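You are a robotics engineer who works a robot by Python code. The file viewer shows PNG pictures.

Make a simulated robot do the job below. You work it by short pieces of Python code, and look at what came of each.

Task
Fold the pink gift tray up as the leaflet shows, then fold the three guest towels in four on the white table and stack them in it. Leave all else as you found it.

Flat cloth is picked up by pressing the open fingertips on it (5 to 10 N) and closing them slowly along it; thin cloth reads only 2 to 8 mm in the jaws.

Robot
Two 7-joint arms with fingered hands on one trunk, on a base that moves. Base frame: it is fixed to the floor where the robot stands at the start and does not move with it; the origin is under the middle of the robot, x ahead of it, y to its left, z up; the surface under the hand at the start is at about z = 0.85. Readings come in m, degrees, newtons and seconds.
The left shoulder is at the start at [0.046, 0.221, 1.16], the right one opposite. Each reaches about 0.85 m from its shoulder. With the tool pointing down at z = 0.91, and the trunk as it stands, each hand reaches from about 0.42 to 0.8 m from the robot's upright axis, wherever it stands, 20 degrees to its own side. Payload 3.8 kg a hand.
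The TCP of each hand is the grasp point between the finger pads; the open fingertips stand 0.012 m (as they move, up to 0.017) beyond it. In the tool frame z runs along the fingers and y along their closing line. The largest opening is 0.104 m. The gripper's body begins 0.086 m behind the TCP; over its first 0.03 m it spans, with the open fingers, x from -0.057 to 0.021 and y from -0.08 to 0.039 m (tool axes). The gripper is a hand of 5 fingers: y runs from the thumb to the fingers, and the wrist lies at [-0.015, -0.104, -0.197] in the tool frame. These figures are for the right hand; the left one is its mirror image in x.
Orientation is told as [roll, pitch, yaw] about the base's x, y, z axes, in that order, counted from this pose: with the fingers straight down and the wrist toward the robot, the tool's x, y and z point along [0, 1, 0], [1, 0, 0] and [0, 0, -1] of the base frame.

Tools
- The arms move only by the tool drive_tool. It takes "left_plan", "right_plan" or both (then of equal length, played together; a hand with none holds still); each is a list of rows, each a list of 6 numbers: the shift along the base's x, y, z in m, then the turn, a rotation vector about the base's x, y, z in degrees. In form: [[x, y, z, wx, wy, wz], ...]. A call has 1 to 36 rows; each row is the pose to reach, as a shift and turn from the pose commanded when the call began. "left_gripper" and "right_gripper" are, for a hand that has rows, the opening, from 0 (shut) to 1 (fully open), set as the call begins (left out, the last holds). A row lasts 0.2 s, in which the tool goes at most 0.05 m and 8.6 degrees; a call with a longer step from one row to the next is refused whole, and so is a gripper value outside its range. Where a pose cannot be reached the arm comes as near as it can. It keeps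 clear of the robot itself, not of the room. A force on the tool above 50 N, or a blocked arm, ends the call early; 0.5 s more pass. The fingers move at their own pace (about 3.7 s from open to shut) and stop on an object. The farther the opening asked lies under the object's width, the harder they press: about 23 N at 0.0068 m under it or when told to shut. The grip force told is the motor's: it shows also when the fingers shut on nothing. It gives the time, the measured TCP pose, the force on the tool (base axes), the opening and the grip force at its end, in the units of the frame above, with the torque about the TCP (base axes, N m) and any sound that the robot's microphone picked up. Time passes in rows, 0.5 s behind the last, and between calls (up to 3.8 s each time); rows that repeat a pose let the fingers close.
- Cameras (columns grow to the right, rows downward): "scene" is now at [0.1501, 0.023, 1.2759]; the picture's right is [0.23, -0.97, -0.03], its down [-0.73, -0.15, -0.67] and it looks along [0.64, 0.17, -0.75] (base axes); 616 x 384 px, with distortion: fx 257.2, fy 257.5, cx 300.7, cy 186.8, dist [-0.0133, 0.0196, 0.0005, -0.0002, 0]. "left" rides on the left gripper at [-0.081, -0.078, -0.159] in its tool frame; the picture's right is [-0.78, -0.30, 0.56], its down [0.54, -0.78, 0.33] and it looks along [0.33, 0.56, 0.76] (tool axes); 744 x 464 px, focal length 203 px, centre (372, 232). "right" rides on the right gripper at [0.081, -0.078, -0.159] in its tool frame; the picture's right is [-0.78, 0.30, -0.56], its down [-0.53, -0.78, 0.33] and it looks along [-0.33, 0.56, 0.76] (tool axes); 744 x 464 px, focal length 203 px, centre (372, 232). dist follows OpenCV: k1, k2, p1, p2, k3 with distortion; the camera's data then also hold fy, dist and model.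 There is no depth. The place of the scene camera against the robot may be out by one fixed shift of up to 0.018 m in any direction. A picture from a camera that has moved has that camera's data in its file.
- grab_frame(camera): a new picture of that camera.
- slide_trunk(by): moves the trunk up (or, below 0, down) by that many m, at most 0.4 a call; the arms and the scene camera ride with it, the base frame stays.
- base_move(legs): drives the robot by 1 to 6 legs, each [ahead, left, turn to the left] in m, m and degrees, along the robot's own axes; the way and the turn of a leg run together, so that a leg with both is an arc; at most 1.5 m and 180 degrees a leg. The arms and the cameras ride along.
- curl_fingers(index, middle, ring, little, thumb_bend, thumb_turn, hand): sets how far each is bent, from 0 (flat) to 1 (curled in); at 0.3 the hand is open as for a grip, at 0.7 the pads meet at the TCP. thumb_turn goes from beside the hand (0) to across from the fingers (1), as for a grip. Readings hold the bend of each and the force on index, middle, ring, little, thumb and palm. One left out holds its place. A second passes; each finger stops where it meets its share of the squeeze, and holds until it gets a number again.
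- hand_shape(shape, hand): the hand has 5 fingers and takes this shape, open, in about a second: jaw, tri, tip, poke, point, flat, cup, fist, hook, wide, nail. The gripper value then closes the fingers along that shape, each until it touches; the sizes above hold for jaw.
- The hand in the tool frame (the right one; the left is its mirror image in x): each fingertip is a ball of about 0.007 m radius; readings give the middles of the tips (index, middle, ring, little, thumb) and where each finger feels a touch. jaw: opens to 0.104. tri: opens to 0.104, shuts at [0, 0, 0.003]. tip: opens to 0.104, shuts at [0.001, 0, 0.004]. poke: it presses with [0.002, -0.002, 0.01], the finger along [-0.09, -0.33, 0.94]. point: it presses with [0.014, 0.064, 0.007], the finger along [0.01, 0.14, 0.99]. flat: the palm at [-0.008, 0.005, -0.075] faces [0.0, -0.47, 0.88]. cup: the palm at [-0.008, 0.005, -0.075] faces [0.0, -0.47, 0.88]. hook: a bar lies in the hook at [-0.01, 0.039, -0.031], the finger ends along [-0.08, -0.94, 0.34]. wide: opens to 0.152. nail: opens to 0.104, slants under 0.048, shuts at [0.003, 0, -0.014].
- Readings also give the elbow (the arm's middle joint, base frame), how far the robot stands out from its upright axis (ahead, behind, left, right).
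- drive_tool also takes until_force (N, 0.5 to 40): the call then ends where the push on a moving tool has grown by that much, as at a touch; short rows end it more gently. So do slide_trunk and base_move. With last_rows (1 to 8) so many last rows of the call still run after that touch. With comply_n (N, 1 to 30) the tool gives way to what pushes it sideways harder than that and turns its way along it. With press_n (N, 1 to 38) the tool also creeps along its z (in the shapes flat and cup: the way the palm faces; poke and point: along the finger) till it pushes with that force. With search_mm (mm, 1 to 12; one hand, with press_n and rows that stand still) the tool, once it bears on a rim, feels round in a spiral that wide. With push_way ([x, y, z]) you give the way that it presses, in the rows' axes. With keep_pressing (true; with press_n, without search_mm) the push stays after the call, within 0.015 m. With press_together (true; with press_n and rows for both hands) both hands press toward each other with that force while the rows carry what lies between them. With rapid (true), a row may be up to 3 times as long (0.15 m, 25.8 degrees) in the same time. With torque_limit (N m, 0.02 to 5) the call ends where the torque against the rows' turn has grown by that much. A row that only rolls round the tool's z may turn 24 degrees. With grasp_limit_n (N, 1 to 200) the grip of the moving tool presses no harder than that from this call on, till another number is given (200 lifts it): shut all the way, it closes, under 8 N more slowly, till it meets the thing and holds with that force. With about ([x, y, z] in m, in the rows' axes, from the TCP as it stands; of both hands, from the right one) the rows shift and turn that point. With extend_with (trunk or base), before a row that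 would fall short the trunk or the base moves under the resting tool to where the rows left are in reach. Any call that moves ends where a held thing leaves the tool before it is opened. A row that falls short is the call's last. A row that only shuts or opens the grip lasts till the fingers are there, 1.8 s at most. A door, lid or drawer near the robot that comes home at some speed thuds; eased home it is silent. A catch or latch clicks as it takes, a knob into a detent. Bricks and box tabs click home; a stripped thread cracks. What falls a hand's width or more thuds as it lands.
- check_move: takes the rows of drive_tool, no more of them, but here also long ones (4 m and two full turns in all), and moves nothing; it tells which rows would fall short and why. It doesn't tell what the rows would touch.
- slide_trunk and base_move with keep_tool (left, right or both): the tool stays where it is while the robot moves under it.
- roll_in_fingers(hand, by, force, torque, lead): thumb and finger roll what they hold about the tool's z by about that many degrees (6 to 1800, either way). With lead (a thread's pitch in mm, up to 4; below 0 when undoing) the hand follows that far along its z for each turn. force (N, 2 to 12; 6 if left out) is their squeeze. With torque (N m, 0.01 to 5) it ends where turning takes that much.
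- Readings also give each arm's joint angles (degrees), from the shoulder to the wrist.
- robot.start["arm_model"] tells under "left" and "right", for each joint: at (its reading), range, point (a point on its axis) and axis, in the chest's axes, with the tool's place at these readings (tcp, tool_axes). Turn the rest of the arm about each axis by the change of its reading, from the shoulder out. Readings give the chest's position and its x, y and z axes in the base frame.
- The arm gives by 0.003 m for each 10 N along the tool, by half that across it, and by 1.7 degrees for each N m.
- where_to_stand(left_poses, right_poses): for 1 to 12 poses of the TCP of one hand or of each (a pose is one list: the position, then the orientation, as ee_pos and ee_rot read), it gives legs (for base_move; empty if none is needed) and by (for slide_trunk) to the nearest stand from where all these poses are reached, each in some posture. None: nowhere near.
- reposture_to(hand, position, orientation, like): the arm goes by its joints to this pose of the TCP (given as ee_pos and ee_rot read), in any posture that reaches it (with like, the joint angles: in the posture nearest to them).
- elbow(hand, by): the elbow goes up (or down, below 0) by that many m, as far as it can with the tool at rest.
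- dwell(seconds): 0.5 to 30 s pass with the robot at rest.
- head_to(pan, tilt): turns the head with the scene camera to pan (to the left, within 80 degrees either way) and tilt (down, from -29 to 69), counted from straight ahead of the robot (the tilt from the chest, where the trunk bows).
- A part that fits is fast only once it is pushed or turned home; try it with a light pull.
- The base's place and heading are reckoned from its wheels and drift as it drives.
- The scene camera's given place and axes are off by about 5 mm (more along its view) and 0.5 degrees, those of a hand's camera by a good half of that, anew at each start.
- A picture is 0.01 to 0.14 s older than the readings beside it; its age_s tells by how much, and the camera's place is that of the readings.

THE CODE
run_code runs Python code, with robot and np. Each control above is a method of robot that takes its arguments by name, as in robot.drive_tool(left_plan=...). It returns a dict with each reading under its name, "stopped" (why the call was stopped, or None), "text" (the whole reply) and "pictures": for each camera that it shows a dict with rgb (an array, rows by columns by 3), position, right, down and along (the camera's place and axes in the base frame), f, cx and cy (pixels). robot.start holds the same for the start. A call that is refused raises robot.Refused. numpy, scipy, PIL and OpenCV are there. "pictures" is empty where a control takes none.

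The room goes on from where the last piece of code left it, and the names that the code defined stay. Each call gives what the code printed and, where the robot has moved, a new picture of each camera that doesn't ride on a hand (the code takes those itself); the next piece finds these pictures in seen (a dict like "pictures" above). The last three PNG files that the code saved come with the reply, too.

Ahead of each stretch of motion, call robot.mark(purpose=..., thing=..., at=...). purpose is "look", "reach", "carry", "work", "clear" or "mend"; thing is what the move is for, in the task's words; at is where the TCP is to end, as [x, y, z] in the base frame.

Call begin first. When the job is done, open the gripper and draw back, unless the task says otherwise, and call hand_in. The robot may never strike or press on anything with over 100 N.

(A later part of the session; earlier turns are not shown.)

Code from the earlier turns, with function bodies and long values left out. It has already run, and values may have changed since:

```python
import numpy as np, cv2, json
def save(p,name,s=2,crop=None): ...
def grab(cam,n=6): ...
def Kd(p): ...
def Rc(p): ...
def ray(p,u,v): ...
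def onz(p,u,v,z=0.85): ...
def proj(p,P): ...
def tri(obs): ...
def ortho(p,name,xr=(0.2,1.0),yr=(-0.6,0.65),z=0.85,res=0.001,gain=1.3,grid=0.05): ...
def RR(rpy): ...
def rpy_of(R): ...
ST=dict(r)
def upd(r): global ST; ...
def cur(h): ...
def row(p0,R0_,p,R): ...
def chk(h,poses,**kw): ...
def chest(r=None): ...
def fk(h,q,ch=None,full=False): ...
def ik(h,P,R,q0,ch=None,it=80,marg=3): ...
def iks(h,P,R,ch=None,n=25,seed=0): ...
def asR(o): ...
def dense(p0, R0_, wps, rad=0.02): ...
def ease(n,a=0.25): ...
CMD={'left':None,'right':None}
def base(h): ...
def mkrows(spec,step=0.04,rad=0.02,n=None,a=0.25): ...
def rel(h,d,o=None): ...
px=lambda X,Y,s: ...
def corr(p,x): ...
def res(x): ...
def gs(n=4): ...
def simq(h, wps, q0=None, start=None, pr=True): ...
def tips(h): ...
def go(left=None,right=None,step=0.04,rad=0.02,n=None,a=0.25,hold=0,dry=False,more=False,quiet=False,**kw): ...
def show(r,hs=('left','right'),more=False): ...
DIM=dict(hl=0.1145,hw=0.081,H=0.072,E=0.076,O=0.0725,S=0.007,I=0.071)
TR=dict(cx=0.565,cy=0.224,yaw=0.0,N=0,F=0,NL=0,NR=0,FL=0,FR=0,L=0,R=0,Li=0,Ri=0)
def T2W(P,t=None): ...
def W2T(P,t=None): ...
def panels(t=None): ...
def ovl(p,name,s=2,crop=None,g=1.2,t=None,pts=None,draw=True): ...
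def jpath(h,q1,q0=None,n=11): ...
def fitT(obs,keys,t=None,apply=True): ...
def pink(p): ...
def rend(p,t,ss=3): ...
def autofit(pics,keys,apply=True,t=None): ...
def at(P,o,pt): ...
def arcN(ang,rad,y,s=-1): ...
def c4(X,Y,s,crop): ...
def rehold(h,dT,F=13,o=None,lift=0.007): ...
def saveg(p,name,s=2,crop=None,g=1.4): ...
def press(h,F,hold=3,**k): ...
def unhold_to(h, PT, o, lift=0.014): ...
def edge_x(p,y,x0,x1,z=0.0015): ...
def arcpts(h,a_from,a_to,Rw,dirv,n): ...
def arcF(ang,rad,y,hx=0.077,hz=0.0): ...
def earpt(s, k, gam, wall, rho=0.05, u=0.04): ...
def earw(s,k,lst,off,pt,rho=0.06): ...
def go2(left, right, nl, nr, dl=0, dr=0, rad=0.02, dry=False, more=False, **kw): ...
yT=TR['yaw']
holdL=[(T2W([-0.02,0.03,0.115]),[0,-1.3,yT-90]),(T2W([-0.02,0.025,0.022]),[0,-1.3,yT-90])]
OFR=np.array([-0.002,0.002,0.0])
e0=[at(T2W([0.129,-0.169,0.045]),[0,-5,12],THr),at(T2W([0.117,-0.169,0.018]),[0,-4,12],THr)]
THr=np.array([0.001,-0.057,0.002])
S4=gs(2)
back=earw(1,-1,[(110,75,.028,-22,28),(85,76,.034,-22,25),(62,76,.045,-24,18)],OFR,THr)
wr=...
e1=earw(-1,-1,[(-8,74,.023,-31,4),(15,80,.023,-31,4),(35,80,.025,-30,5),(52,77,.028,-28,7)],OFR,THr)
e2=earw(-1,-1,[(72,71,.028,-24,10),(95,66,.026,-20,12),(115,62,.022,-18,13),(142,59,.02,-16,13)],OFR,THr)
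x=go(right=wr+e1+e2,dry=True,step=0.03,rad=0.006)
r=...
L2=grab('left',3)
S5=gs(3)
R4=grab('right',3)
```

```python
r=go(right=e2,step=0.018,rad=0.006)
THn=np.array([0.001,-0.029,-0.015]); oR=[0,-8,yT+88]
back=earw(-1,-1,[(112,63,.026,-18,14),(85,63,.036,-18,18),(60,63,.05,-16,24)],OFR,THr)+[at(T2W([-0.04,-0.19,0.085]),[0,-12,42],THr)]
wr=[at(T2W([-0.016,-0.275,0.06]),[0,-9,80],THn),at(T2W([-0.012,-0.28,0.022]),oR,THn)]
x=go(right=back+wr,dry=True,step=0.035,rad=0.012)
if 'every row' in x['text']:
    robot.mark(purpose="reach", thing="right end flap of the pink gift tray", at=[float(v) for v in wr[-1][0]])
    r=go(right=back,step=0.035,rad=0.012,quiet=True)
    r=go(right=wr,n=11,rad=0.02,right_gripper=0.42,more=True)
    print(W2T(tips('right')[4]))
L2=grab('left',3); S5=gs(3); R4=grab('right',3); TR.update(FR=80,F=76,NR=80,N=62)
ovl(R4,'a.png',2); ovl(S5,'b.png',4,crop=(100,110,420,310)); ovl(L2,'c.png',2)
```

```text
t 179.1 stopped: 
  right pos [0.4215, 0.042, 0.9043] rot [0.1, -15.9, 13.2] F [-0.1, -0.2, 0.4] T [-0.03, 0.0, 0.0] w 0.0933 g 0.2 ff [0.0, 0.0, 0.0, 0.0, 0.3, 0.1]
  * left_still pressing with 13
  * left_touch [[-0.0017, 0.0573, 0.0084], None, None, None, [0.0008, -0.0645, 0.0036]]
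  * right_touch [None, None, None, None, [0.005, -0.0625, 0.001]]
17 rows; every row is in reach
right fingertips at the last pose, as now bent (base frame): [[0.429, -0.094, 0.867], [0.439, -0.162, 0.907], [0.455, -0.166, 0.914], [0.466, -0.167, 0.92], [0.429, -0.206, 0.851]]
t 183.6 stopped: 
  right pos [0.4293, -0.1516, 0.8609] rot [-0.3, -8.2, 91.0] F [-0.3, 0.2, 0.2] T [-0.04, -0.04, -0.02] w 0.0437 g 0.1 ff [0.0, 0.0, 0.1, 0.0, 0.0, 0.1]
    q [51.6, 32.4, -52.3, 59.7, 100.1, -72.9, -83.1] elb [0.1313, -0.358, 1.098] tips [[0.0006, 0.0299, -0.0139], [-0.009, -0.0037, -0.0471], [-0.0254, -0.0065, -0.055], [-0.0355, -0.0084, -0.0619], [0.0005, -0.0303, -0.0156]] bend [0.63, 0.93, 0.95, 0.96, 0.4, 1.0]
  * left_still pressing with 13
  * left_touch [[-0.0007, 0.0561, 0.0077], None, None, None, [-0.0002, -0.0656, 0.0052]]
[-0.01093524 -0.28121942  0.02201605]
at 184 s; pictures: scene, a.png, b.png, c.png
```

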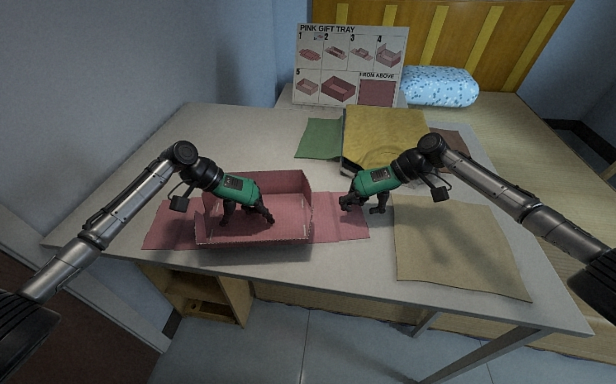

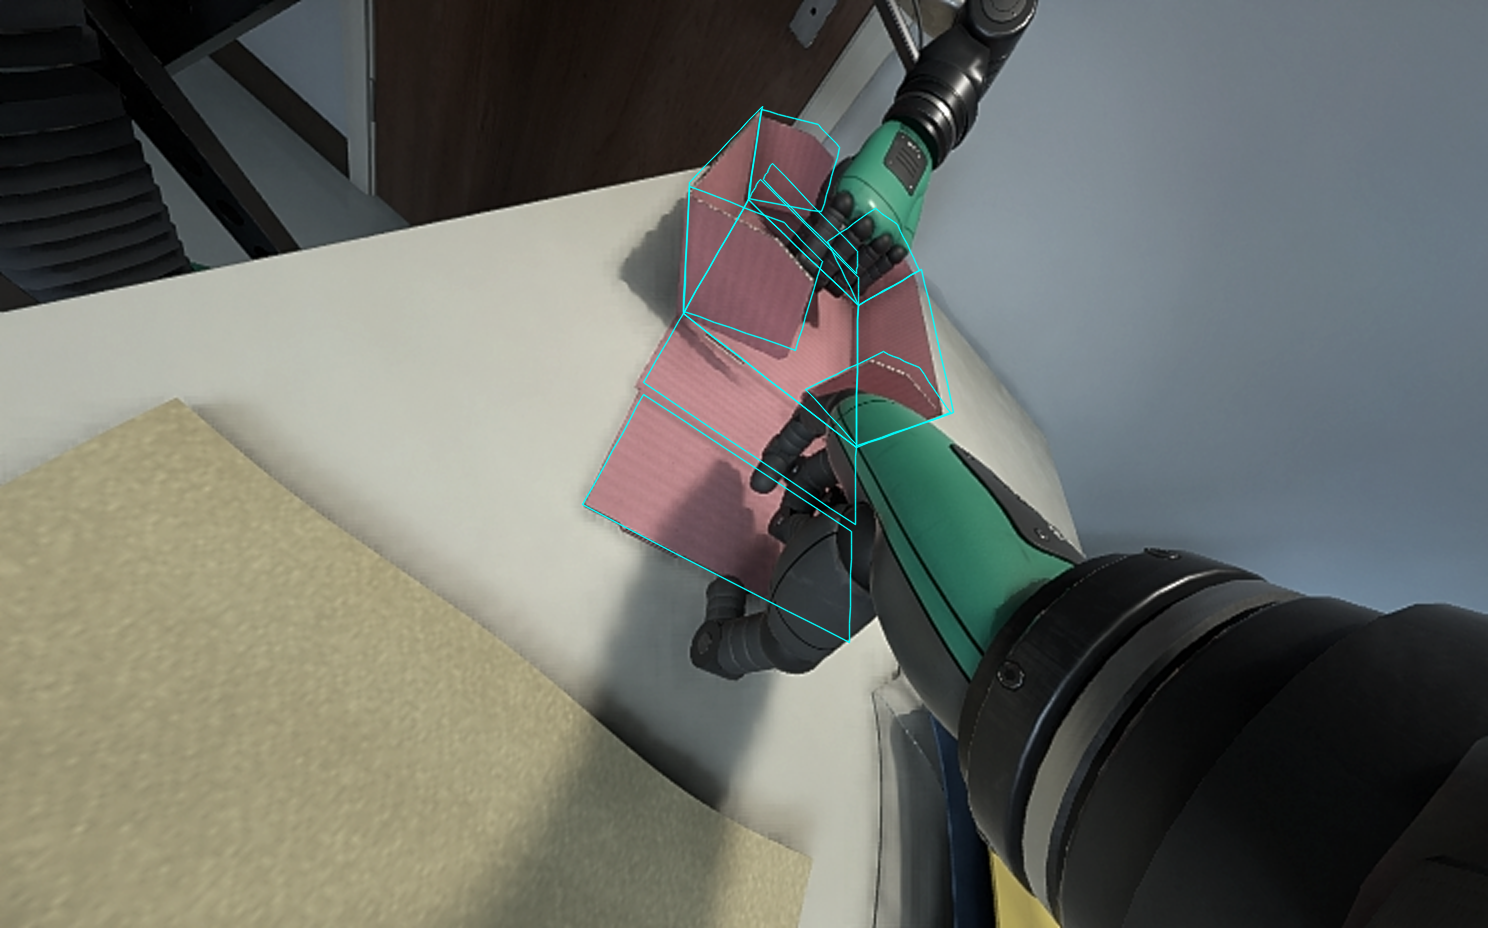

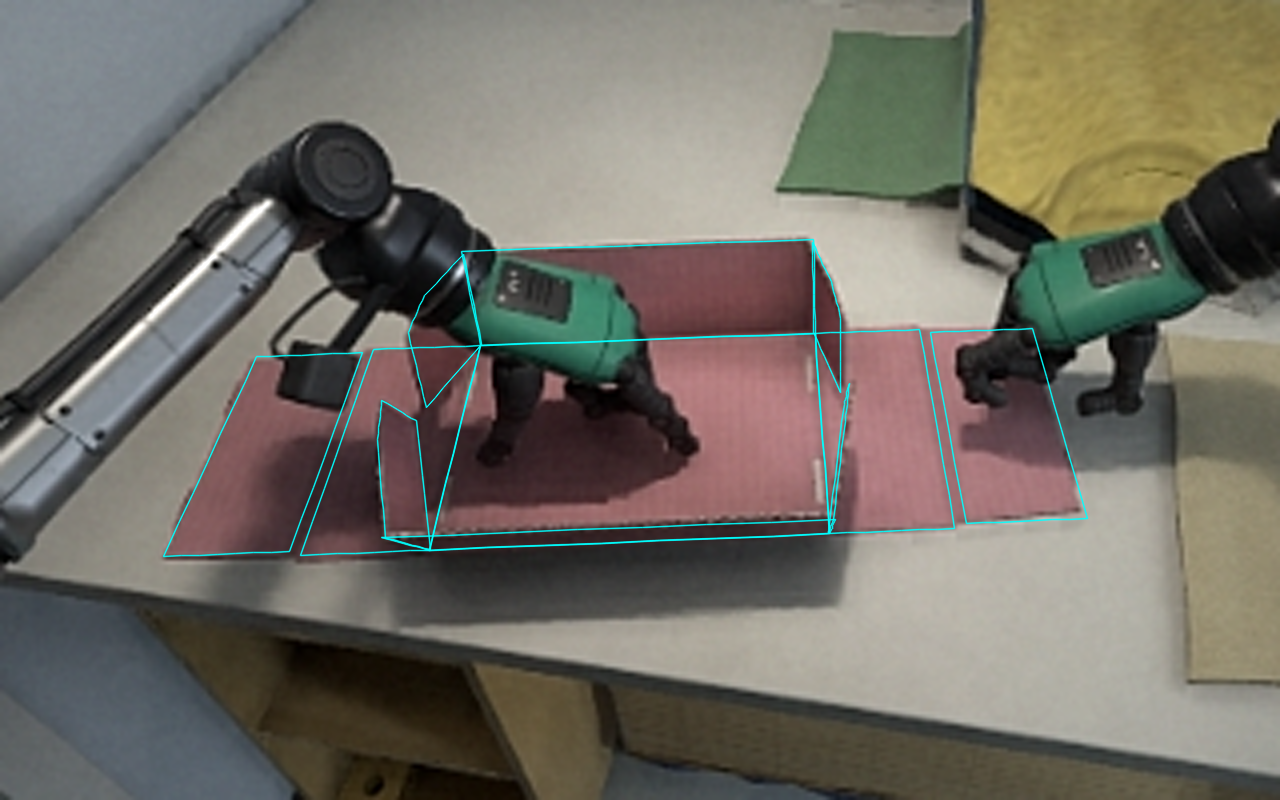

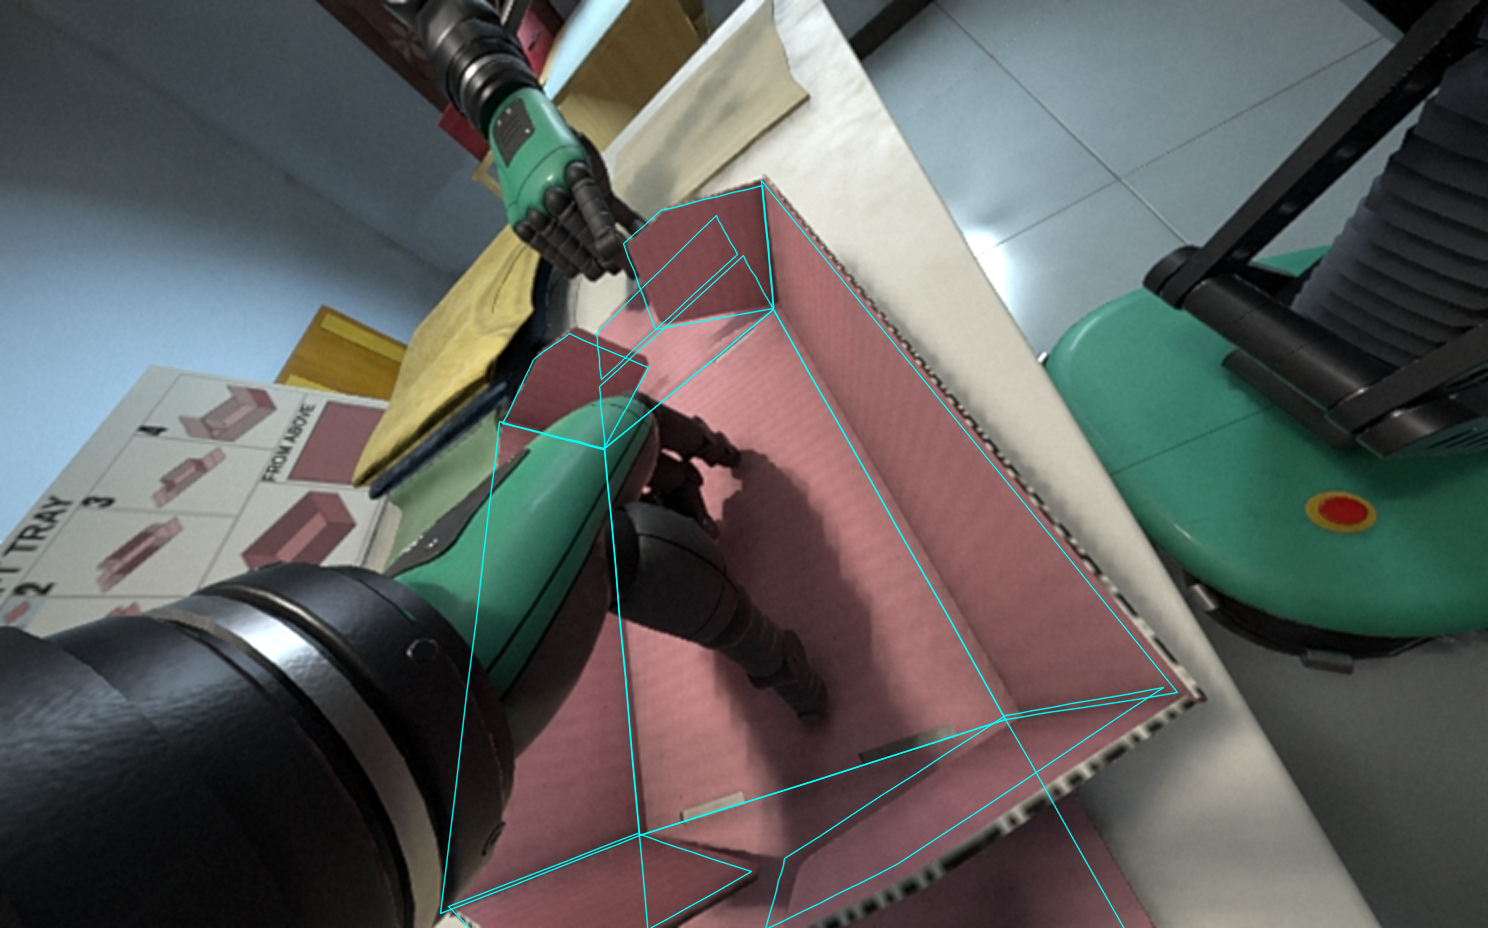

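```python
dX=T2W([1,0,0])-T2W([0,0,0]); dY=T2W([0,1,0])-T2W([0,0,0])
r=go(right=[rel('right',0.003*dY+[0,0,-0.024])],step=0.003,a=0,until_force=2)
r=go(right=[rel('right',[0,0,0])],n=1,hold=2,press_n=3.5,push_way=[0,0,-1],more=True)
print(W2T(tips('right')[4]))
```

```text
t 187.8 stopped: stopped in row 8 (right hand): the force on the tool changed by as much as was asked; the commanded pose now l
  right pos [0.43, -0.1493, 0.8458] rot [-0.3, -8.1, 90.9] F [-0.3, 0.1, 0.1] T [-0.02, -0.03, -0.02] w 0.0437 g 0.1 ff [0.0, 0.1, 0.0, 0.0, 0.0, 0.1]
  * left_still pressing with 13
  * left_touch [[-0.0032, 0.0575, 0.0084], None, None, None, [0.0001, -0.064, 0.0043]]
t 188.6 stopped: 
  right pos [0.4303, -0.1495, 0.8453] rot [-0.4, -8.1, 90.9] F [-1.2, -0.9, 4.1] T [-0.16, -0.05, -0.06] w 0.0437 g 0.1 ff [0.0, 0.1, 0.1, 0.1, 3.9, 0.0]
    q [51.1, 30.6, -52.3, 56.7, 99.4, -72.2, -85.1] elb [0.1331, -0.3501, 1.0939] tips [[0.0006, 0.0299, -0.0139], [-0.009, -0.0037, -0.0471], [-0.0254, -0.0065, -0.055], [-0.0355, -0.0084, -0.0619], [0.0005, -0.0303, -0.0156]] bend [0.63, 0.93, 0.95, 0.96, 0.4, 1.0]
  * left_mean force [0.65, -2.98, 12.53]
  * left_still pressing with 13
  * left_touch [[-0.0018, 0.0568, 0.0084], None, None, None, [-0.0005, -0.0639, 0.004]]
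  * right_mean force [-0.68, -0.02, 2.37]
  * right_touch [None, None, None, None, [-0.0027, -0.0335, -0.0069]]
[-0.00991462 -0.27914842  0.00647123]
at 189 s; pictures: scene
```

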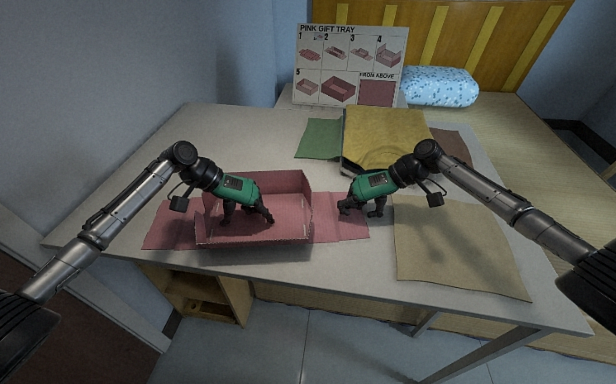

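```python
r=go(right=[rel('right',0.004*dY+[0,0,0.016])],n=2,hold=2,a=0,right_gripper=0.58,more=True)
print(W2T(tips('right')[[0,4]]))
S5=gs(8); R4=grab('right',3)
saveg(S5,'a.png',14,crop=(325,170,405,230),g=1.8); saveg(R4,'b.png',6,crop=(300,200,460,370),g=1.5)
```

```text
t 191.9 stopped: 
  right pos [0.4294, -0.1463, 0.8591] rot [-0.3, -8.1, 90.9] F [-0.3, 0.1, 0.4] T [-0.06, -0.03, -0.02] w 0.0608 g 0.0 ff [0.1, 0.0, 0.0, 0.1, 0.0, 0.0]
    q [51.3, 31.7, -52.0, 59.7, 99.1, -72.7, -82.6] elb [0.132, -0.3548, 1.0962] tips [[-0.0001, 0.0372, -0.0042], [-0.009, -0.0037, -0.0471], [-0.0254, -0.0065, -0.055], [-0.0355, -0.0084, -0.0619], [-0.0025, -0.0406, -0.0053]] bend [0.5, 0.93, 0.95, 0.96, 0.38, 1.0]
  * left_mean force [0.3, -3.49, 12.89]
  * left_still pressing with 13
  * left_touch [[-0.0029, 0.0572, 0.009], None, None, None, [0.0001, -0.0644, 0.0036]]
  * right_mean force [-0.32, 0.78, 2.08]
[[-0.0076343  -0.20753853  0.01850009]
 [-0.00787315 -0.28475589  0.00863942]]
at 192 s; pictures: scene, a.png, b.png
```

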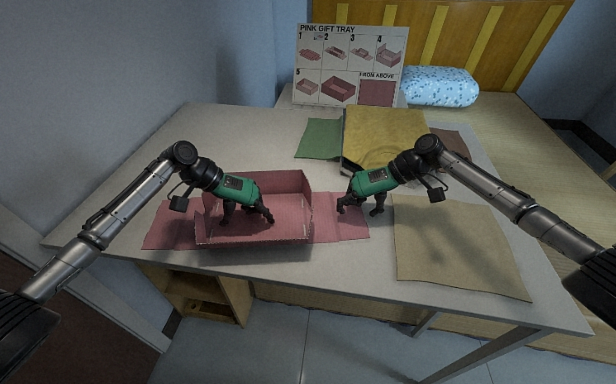

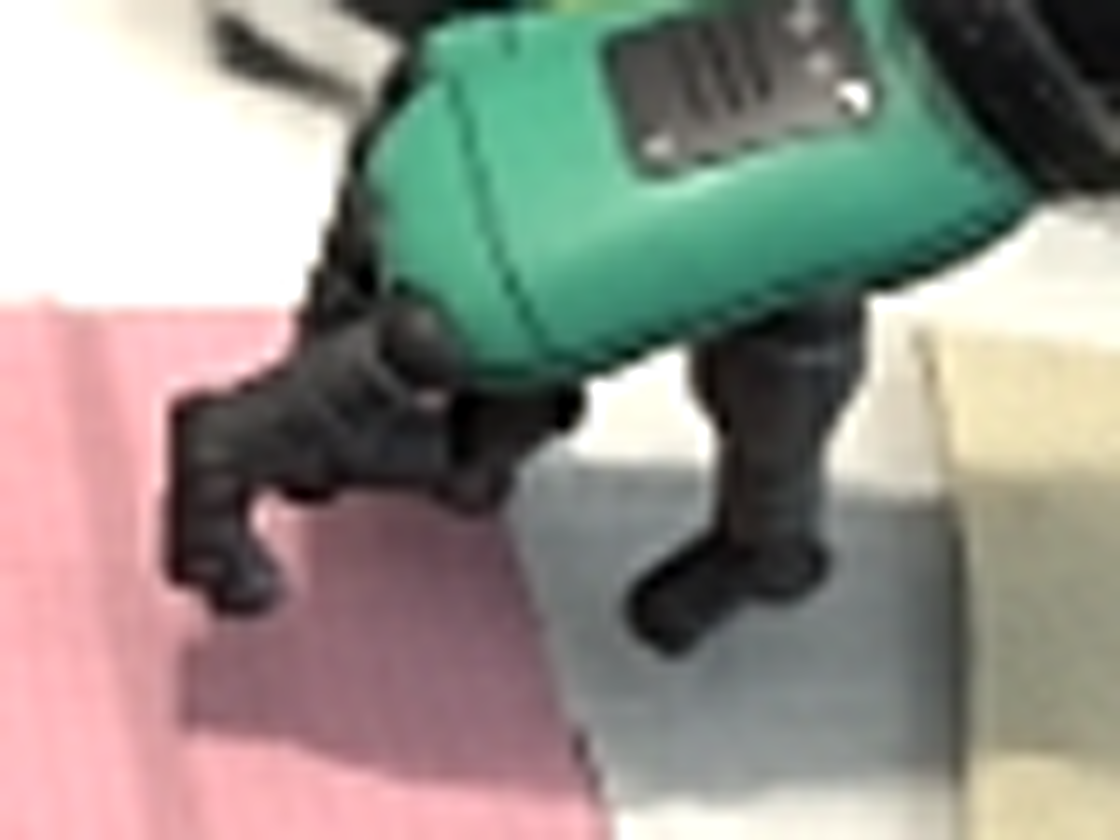

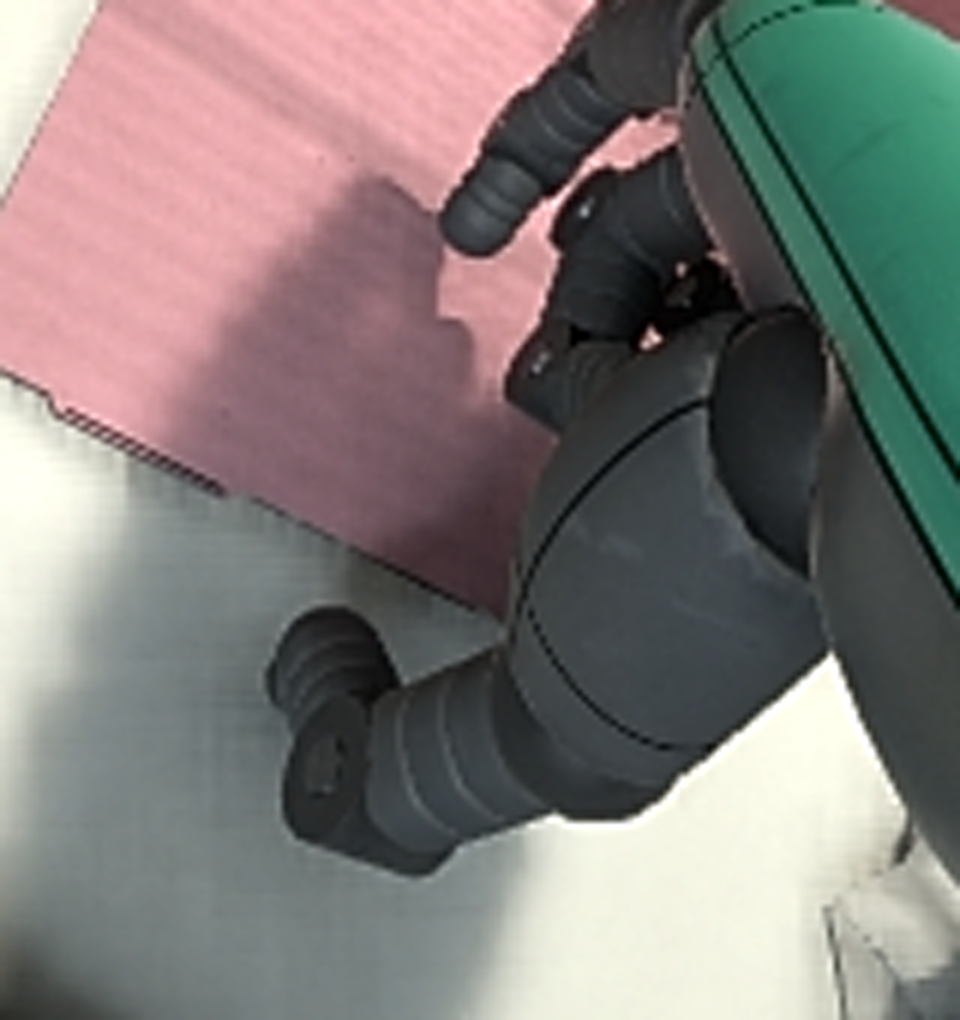

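```python
r=go(right=[rel('right',0.005*dY+[0,0,-0.002])],n=1,hold=3,press_n=3.5,push_way=[0,0,-1],more=True)
print(W2T(tips('right')[4]))
ts=[]
for i in range(1):
    print(np.array(r['right_touch'][4])-np.array(r['right_fingertips'][4]) if r.get('right_touch') and r['right_touch'][4] else None)
```

```text
t 195.4 stopped: 
  right pos [0.4293, -0.1412, 0.857] rot [-0.1, -7.8, 90.8] F [-0.4, -0.9, 3.4] T [-0.14, -0.02, -0.02] w 0.0606 g 0.1 ff [0.0, 0.0, 0.1, 0.0, 3.2, 0.1]
    q [51.4, 31.0, -52.3, 59.4, 98.6, -72.4, -82.1] elb [0.133, -0.3521, 1.095] tips [[-0.0001, 0.0372, -0.0042], [-0.009, -0.0037, -0.0471], [-0.0254, -0.0065, -0.055], [-0.0355, -0.0084, -0.0619], [-0.0007, -0.0385, -0.0062]] bend [0.5, 0.93, 0.95, 0.96, 0.38, 1.0]
  * left_mean force [0.39, -3.36, 12.55]
  * left_still pressing with 13
  * left_touch [[-0.0015, 0.0574, 0.0088], None, None, None, [0.0012, -0.0647, 0.004]]
  * right_mean force [-0.15, -1.15, 3.82]
  * right_touch [None, None, None, None, [-0.0038, -0.0366, 0.0038]]
[-0.00950236 -0.27763822  0.00791879]
[-0.0031  0.0019  0.01  ]
at 195 s; pictures: scene
```

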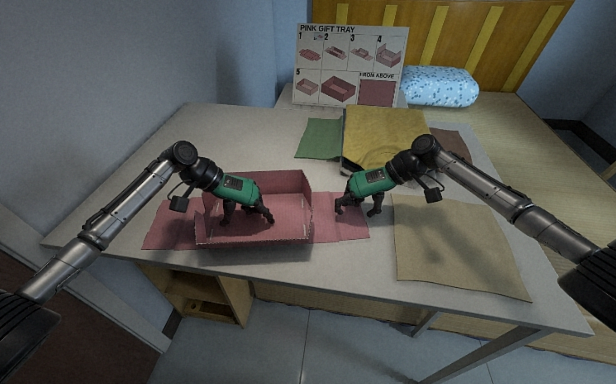

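```python
THn=np.array([-0.001,-0.0385,-0.006]); oR=[0,-10,yT+100]
p0,R_=base('right'); tip0=p0+R_@THn
r=go(right=[at(tip0+0.003*dY,oR,THn)],n=3,a=0,press_n=3.5,push_way=[0,0,-1],quiet=True)
r=go(right=[rel('right',0.014*dY)],step=0.002,a=0,until_force=5,more=True)
print(W2T(tips('right')[4]))
pwY=[float(v) for v in dY]
robot.mark(purpose="work", thing="right end flap of the pink gift tray, folded up", at=[0.42,0.03,0.94])
r=go(right=[rel('right',[0,0,0])],n=1,hold=2,press_n=6,push_way=pwY,keep_pressing=True,quiet=True)
r=go(right=arcpts('right',1,20,0.078,-dY,4),n=7,a=0,rad=0.002,press_n=6,push_way=pwY,more=True)
print(W2T(tips('right')[4]))
S5=gs(4); R4=grab('right',3); TR.update(R=3,Ri=15)
ovl(S5,'a.png',8,crop=(270,150,420,260),g=1.5); ovl(R4,'b.png',2)
```

```text
t 200.8 stopped: stopped in row 8 (right hand): the force on the tool changed by as much as was asked; the commanded pose now l
  right pos [0.4213, -0.1302, 0.8588] rot [-0.4, -9.6, 102.7] F [-0.9, -2.0, 2.3] T [-0.12, -0.08, -0.07] w 0.0606 g 0.1 ff [0.0, 0.0, 0.0, 0.1, 3.7, 0.0]
    q [54.6, 25.8, -52.6, 51.0, 99.9, -81.4, -93.6] elb [0.15, -0.3269, 1.0999] tips [[-0.0001, 0.0372, -0.0042], [-0.009, -0.0037, -0.0471], [-0.0254, -0.0065, -0.055], [-0.0355, -0.0084, -0.0619], [0.0014, -0.0378, -0.0049]] bend [0.5, 0.93, 0.95, 0.96, 0.38, 1.0]
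  * left_still pressing with 13
  * left_touch [[-0.0024, 0.0594, 0.0092], None, None, None, [0.0001, -0.065, 0.0042]]
  * right_touch [None, None, None, None, [-0.0029, -0.0378, 0.0039]]
[-0.01113647 -0.26503893  0.00731777]
t 203.4 stopped: 
  right pos [0.4206, -0.1249, 0.8822] rot [-0.1, -9.6, 102.8] F [1.3, -4.9, 0.9] T [-0.09, -0.05, -0.02] w 0.0606 g 0.2 ff [0.1, 0.0, 0.0, 0.0, 4.9, 0.0]
    q [55.2, 27.1, -51.9, 55.3, 99.8, -82.5, -89.6] elb [0.1499, -0.334, 1.1051] tips [[-0.0001, 0.0372, -0.0042], [-0.009, -0.0037, -0.0471], [-0.0254, -0.0065, -0.055], [-0.0355, -0.0084, -0.0619], [0.0001, -0.0378, -0.006]] bend [0.5, 0.93, 0.95, 0.96, 0.38, 1.0]
  * left_still pressing with 13
  * left_touch [[-0.0031, 0.0577, 0.0089], None, None, None, [0.0003, -0.0653, 0.004]]
  * right_touch [None, None, None, None, [-0.0034, -0.037, 0.0039]]
[-0.01017002 -0.25965534  0.03181194]
at 204 s; pictures: scene, a.png, b.png
```

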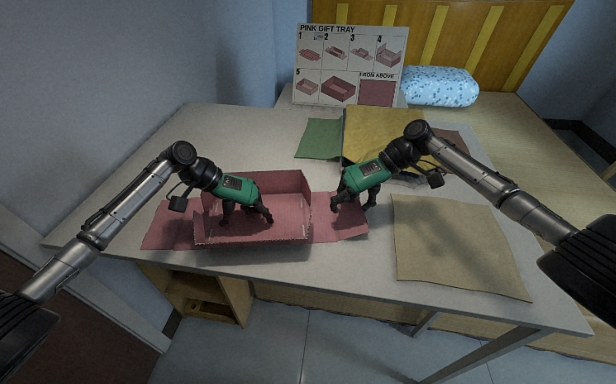

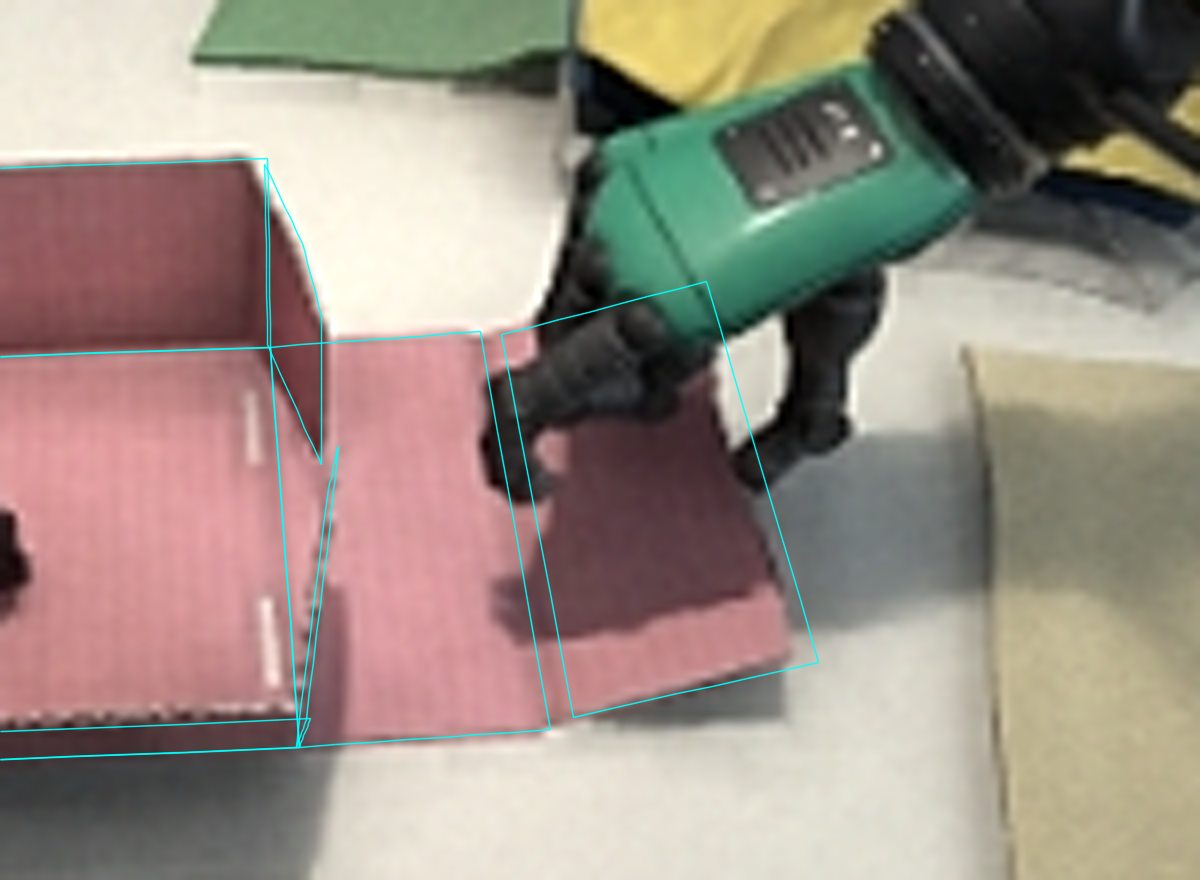

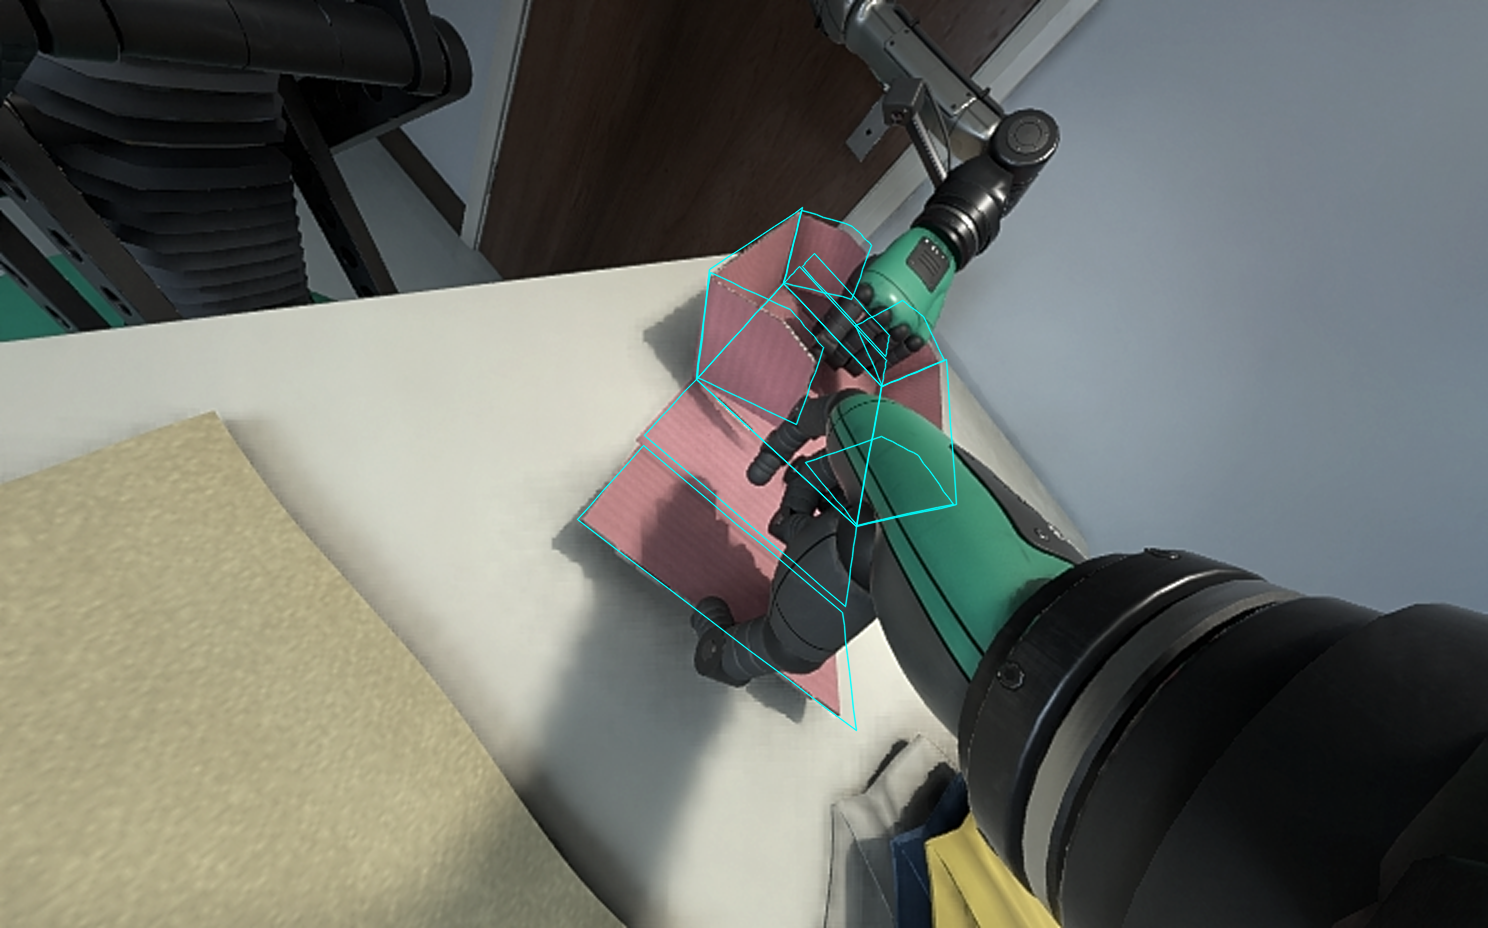

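```python
def way(dirv,ang): return [float(v) for v in dirv*np.cos(np.radians(ang))-np.array([0,0,np.sin(np.radians(ang))])]
r=go(right=arcpts('right',19,48,0.076,-dY,6),n=7,a=0,rad=0.002,press_n=5,push_way=way(dY,32))
print(W2T(tips('right')[4]))
if ST['right_finger forces'][4]>1.5:
    r=go(right=arcpts('right',48,78,0.075,-dY,6),n=7,a=0,rad=0.002,press_n=4.5,push_way=way(dY,60))
    print(W2T(tips('right')[4]))
S4=gs(2)
oR=[0,-24,yT+92]
wr=[at(T2W([-0.01,-0.245,0.085]),[0,-14,yT+97],THn),at(T2W([-0.008,-0.278,0.055]),oR,THn),at(T2W([-0.005,-0.276,0.028]),oR,THn)]
r=go(right=wr,step=0.025,rad=0.015,more=True)
S5=gs(4); R4=grab('right',3); TR.update(R=0,Ri=78,cy=0.101)
ovl(S4,'c.png',8,crop=(270,150,420,260),g=1.5); TR.update(Ri=30)
ovl(S5,'a.png',8,crop=(270,150,420,260),g=1.5); ovl(R4,'b.png',2)
```

```text
t 207.5 stopped: 
  right pos [0.4195, -0.1033, 0.9148] rot [-0.1, -9.5, 102.8] F [-0.1, -3.0, 2.2] T [-0.09, -0.04, -0.05] w 0.0603 g 0.1 ff [0.0, 0.1, 0.0, 0.0, 3.2, 0.0]
  * left_still pressing with 13
  * left_touch [[-0.0023, 0.0567, 0.009], None, None, None, [0.0003, -0.0652, 0.0037]]
  * right_touch [None, None, None, None, [-0.004, -0.0362, 0.0026]]
[-0.00954668 -0.23708028  0.06441489]
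t 209.3 stopped: 
  right pos [0.4173, -0.0655, 0.9296] rot [-0.1, -9.8, 102.9] F [-0.1, 0.1, 0.2] T [-0.03, -0.03, 0.0] w 0.0603 g 0.1 ff [0.1, 0.0, 0.0, 0.1, 0.1, 0.0]
  * left_still pressing with 13
  * left_touch [[-0.0027, 0.0569, 0.0095], None, None, None, [0.0005, -0.0653, 0.0036]]
[-0.00999039 -0.19983703  0.07891617]
t 211.2 stopped: 
  right pos [0.4295, -0.14, 0.8884] rot [0.1, -24.0, 94.8] F [-0.1, 0.2, 0.0] T [-0.02, 0.0, 0.0] w 0.0603 g 0.0 ff [0.0, 0.0, 0.0, 0.0, 0.0, 0.1]
    q [50.4, 26.9, -41.4, 48.2, 107.9, -83.7, -95.2] elb [0.138, -0.3361, 1.09] tips [[-0.0001, 0.0372, -0.0042], [-0.009, -0.0037, -0.0471], [-0.0254, -0.0065, -0.055], [-0.0355, -0.0084, -0.0619], [-0.0004, -0.0376, -0.0058]] bend [0.5, 0.93, 0.95, 0.96, 0.38, 1.0]
  * left_still pressing with 13
  * left_touch [[-0.0035, 0.0563, 0.0087], None, None, None, [-0.0007, -0.0653, 0.0035]]
at 211 s; pictures: scene, c.png, a.png, b.png
```

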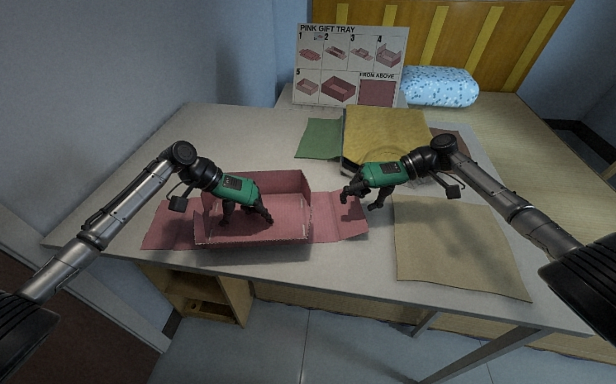

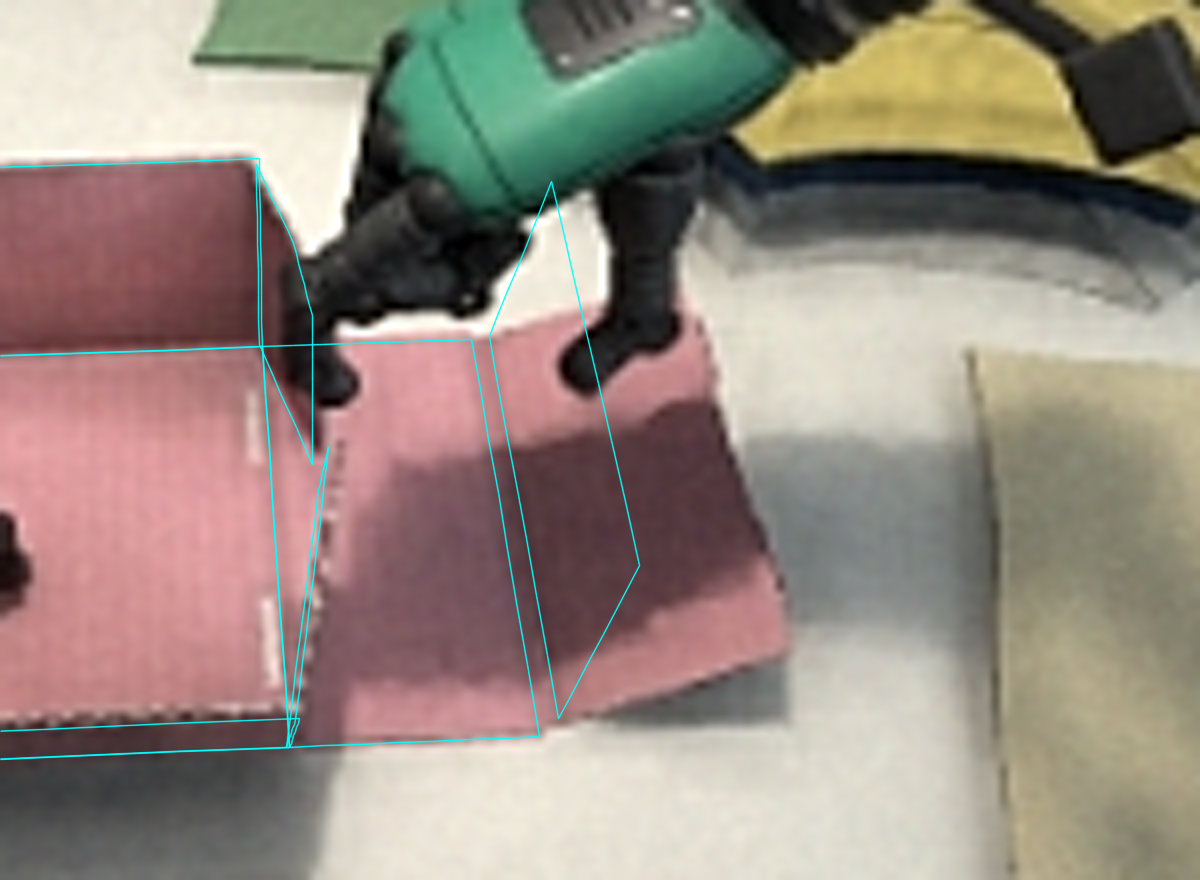

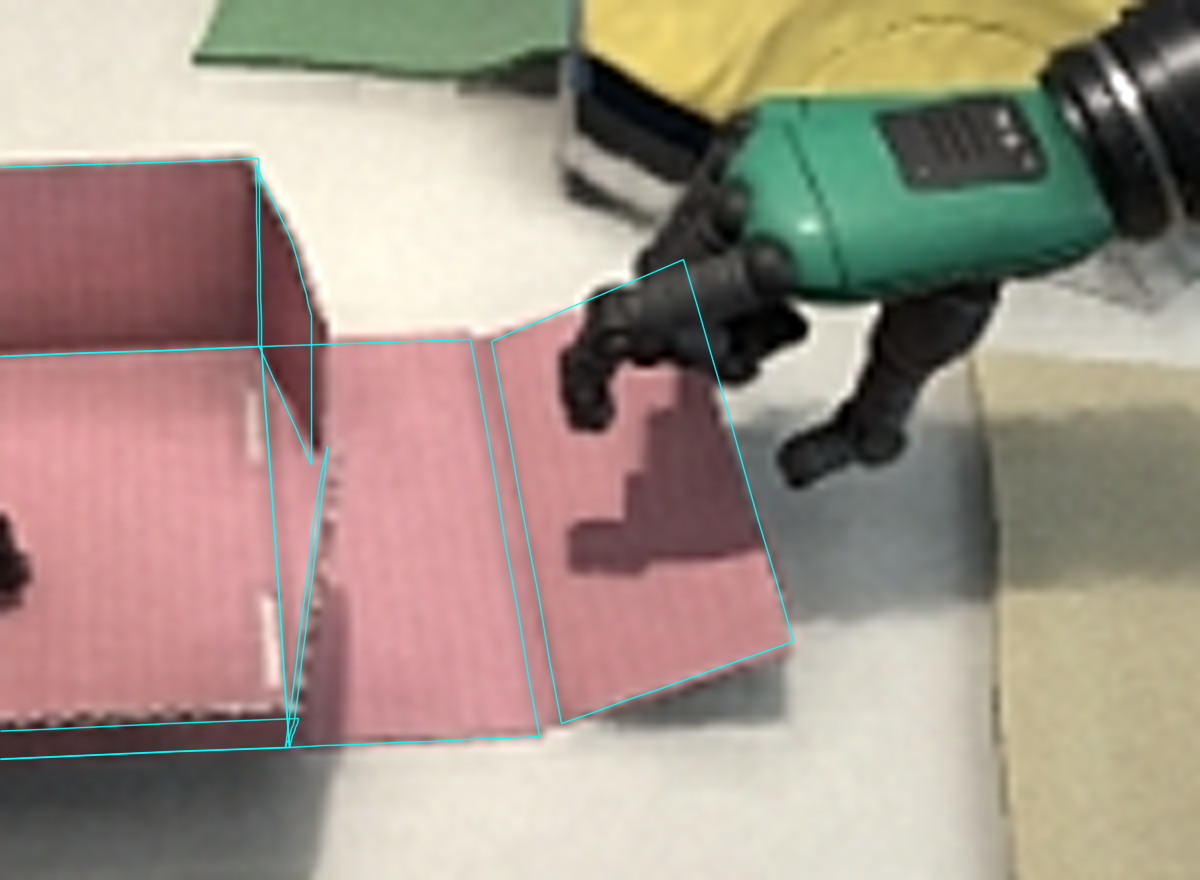

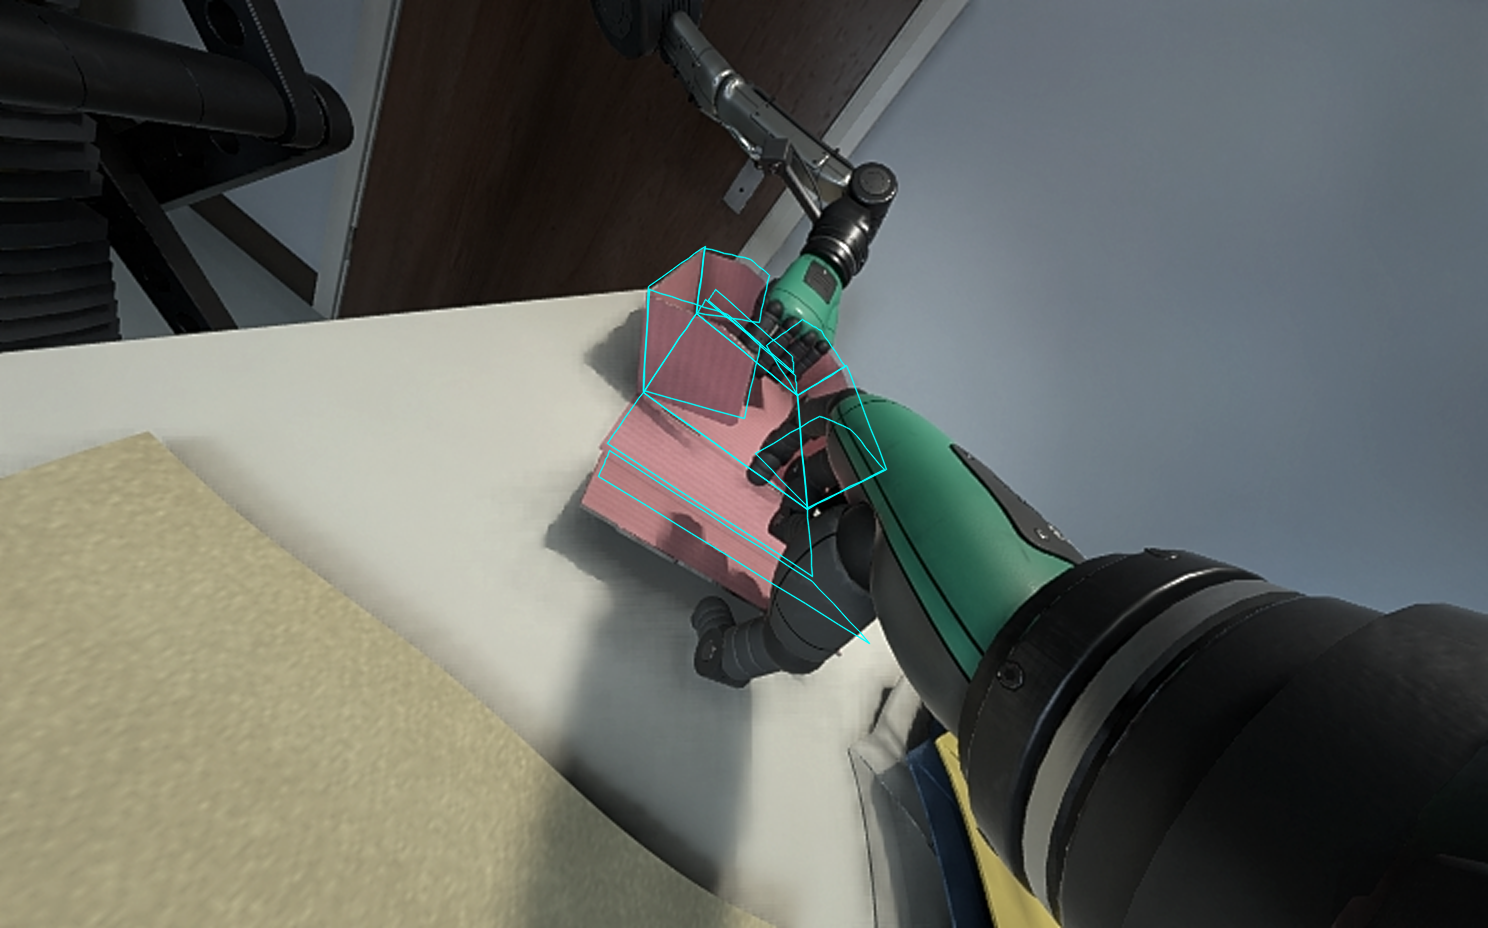

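```python
print(TR); print(DIM); print(CMD)
p=gs(3)
saveg(p,'s_full.png',2,None,1.0) if False else None
from PIL import Image
Image.fromarray(p['rgb'].astype('uint8')).resize((1232,768),Image.LANCZOS).save('s_full.png')
ovl(p,'s_ovl.png',4,(100,110,420,310))
pr=grab('right',2)
Image.fromarray(pr['rgb'].astype('uint8')).resize((1488,928),Image.LANCZOS).save('r_full.png')
```

```text
{'cx': 0.4262, 'cy': 0.101, 'yaw': np.float64(2.8540192005352147), 'N': 62, 'F': 76, 'NL': 80, 'NR': 80, 'FL': 77, 'FR': 80, 'L': 0, 'R': 0, 'Li': 0, 'Ri': 30}
{'hl': 0.1145, 'hw': 0.081, 'H': 0.072, 'E': 0.076, 'O': 0.0725, 'S': 0.007, 'I': 0.071}
{'left': (array([0.40465535, 0.12126707, 0.85439603]), array([[ 9.98759637e-01,  4.97786194e-02,  1.12963490e-03],
       [ 4.97914353e-02, -9.98502566e-01, -2.26591930e-02],
       [-1.73472348e-18,  2.26873336e-02, -9.99742609e-01]])), 'right': (array([ 0.4307696 , -0.14091919,  0.88817809]), array([[-9.96413524e-01, -7.73017613e-02, -3.44169616e-02],
       [-8.46173123e-02,  9.10269049e-01,  4.05277892e-01],
       [-1.73472348e-17,  4.06736643e-01, -9.13545458e-01]]))}
at 214 s; pictures: s_full.png, s_ovl.png, r_full.png
```

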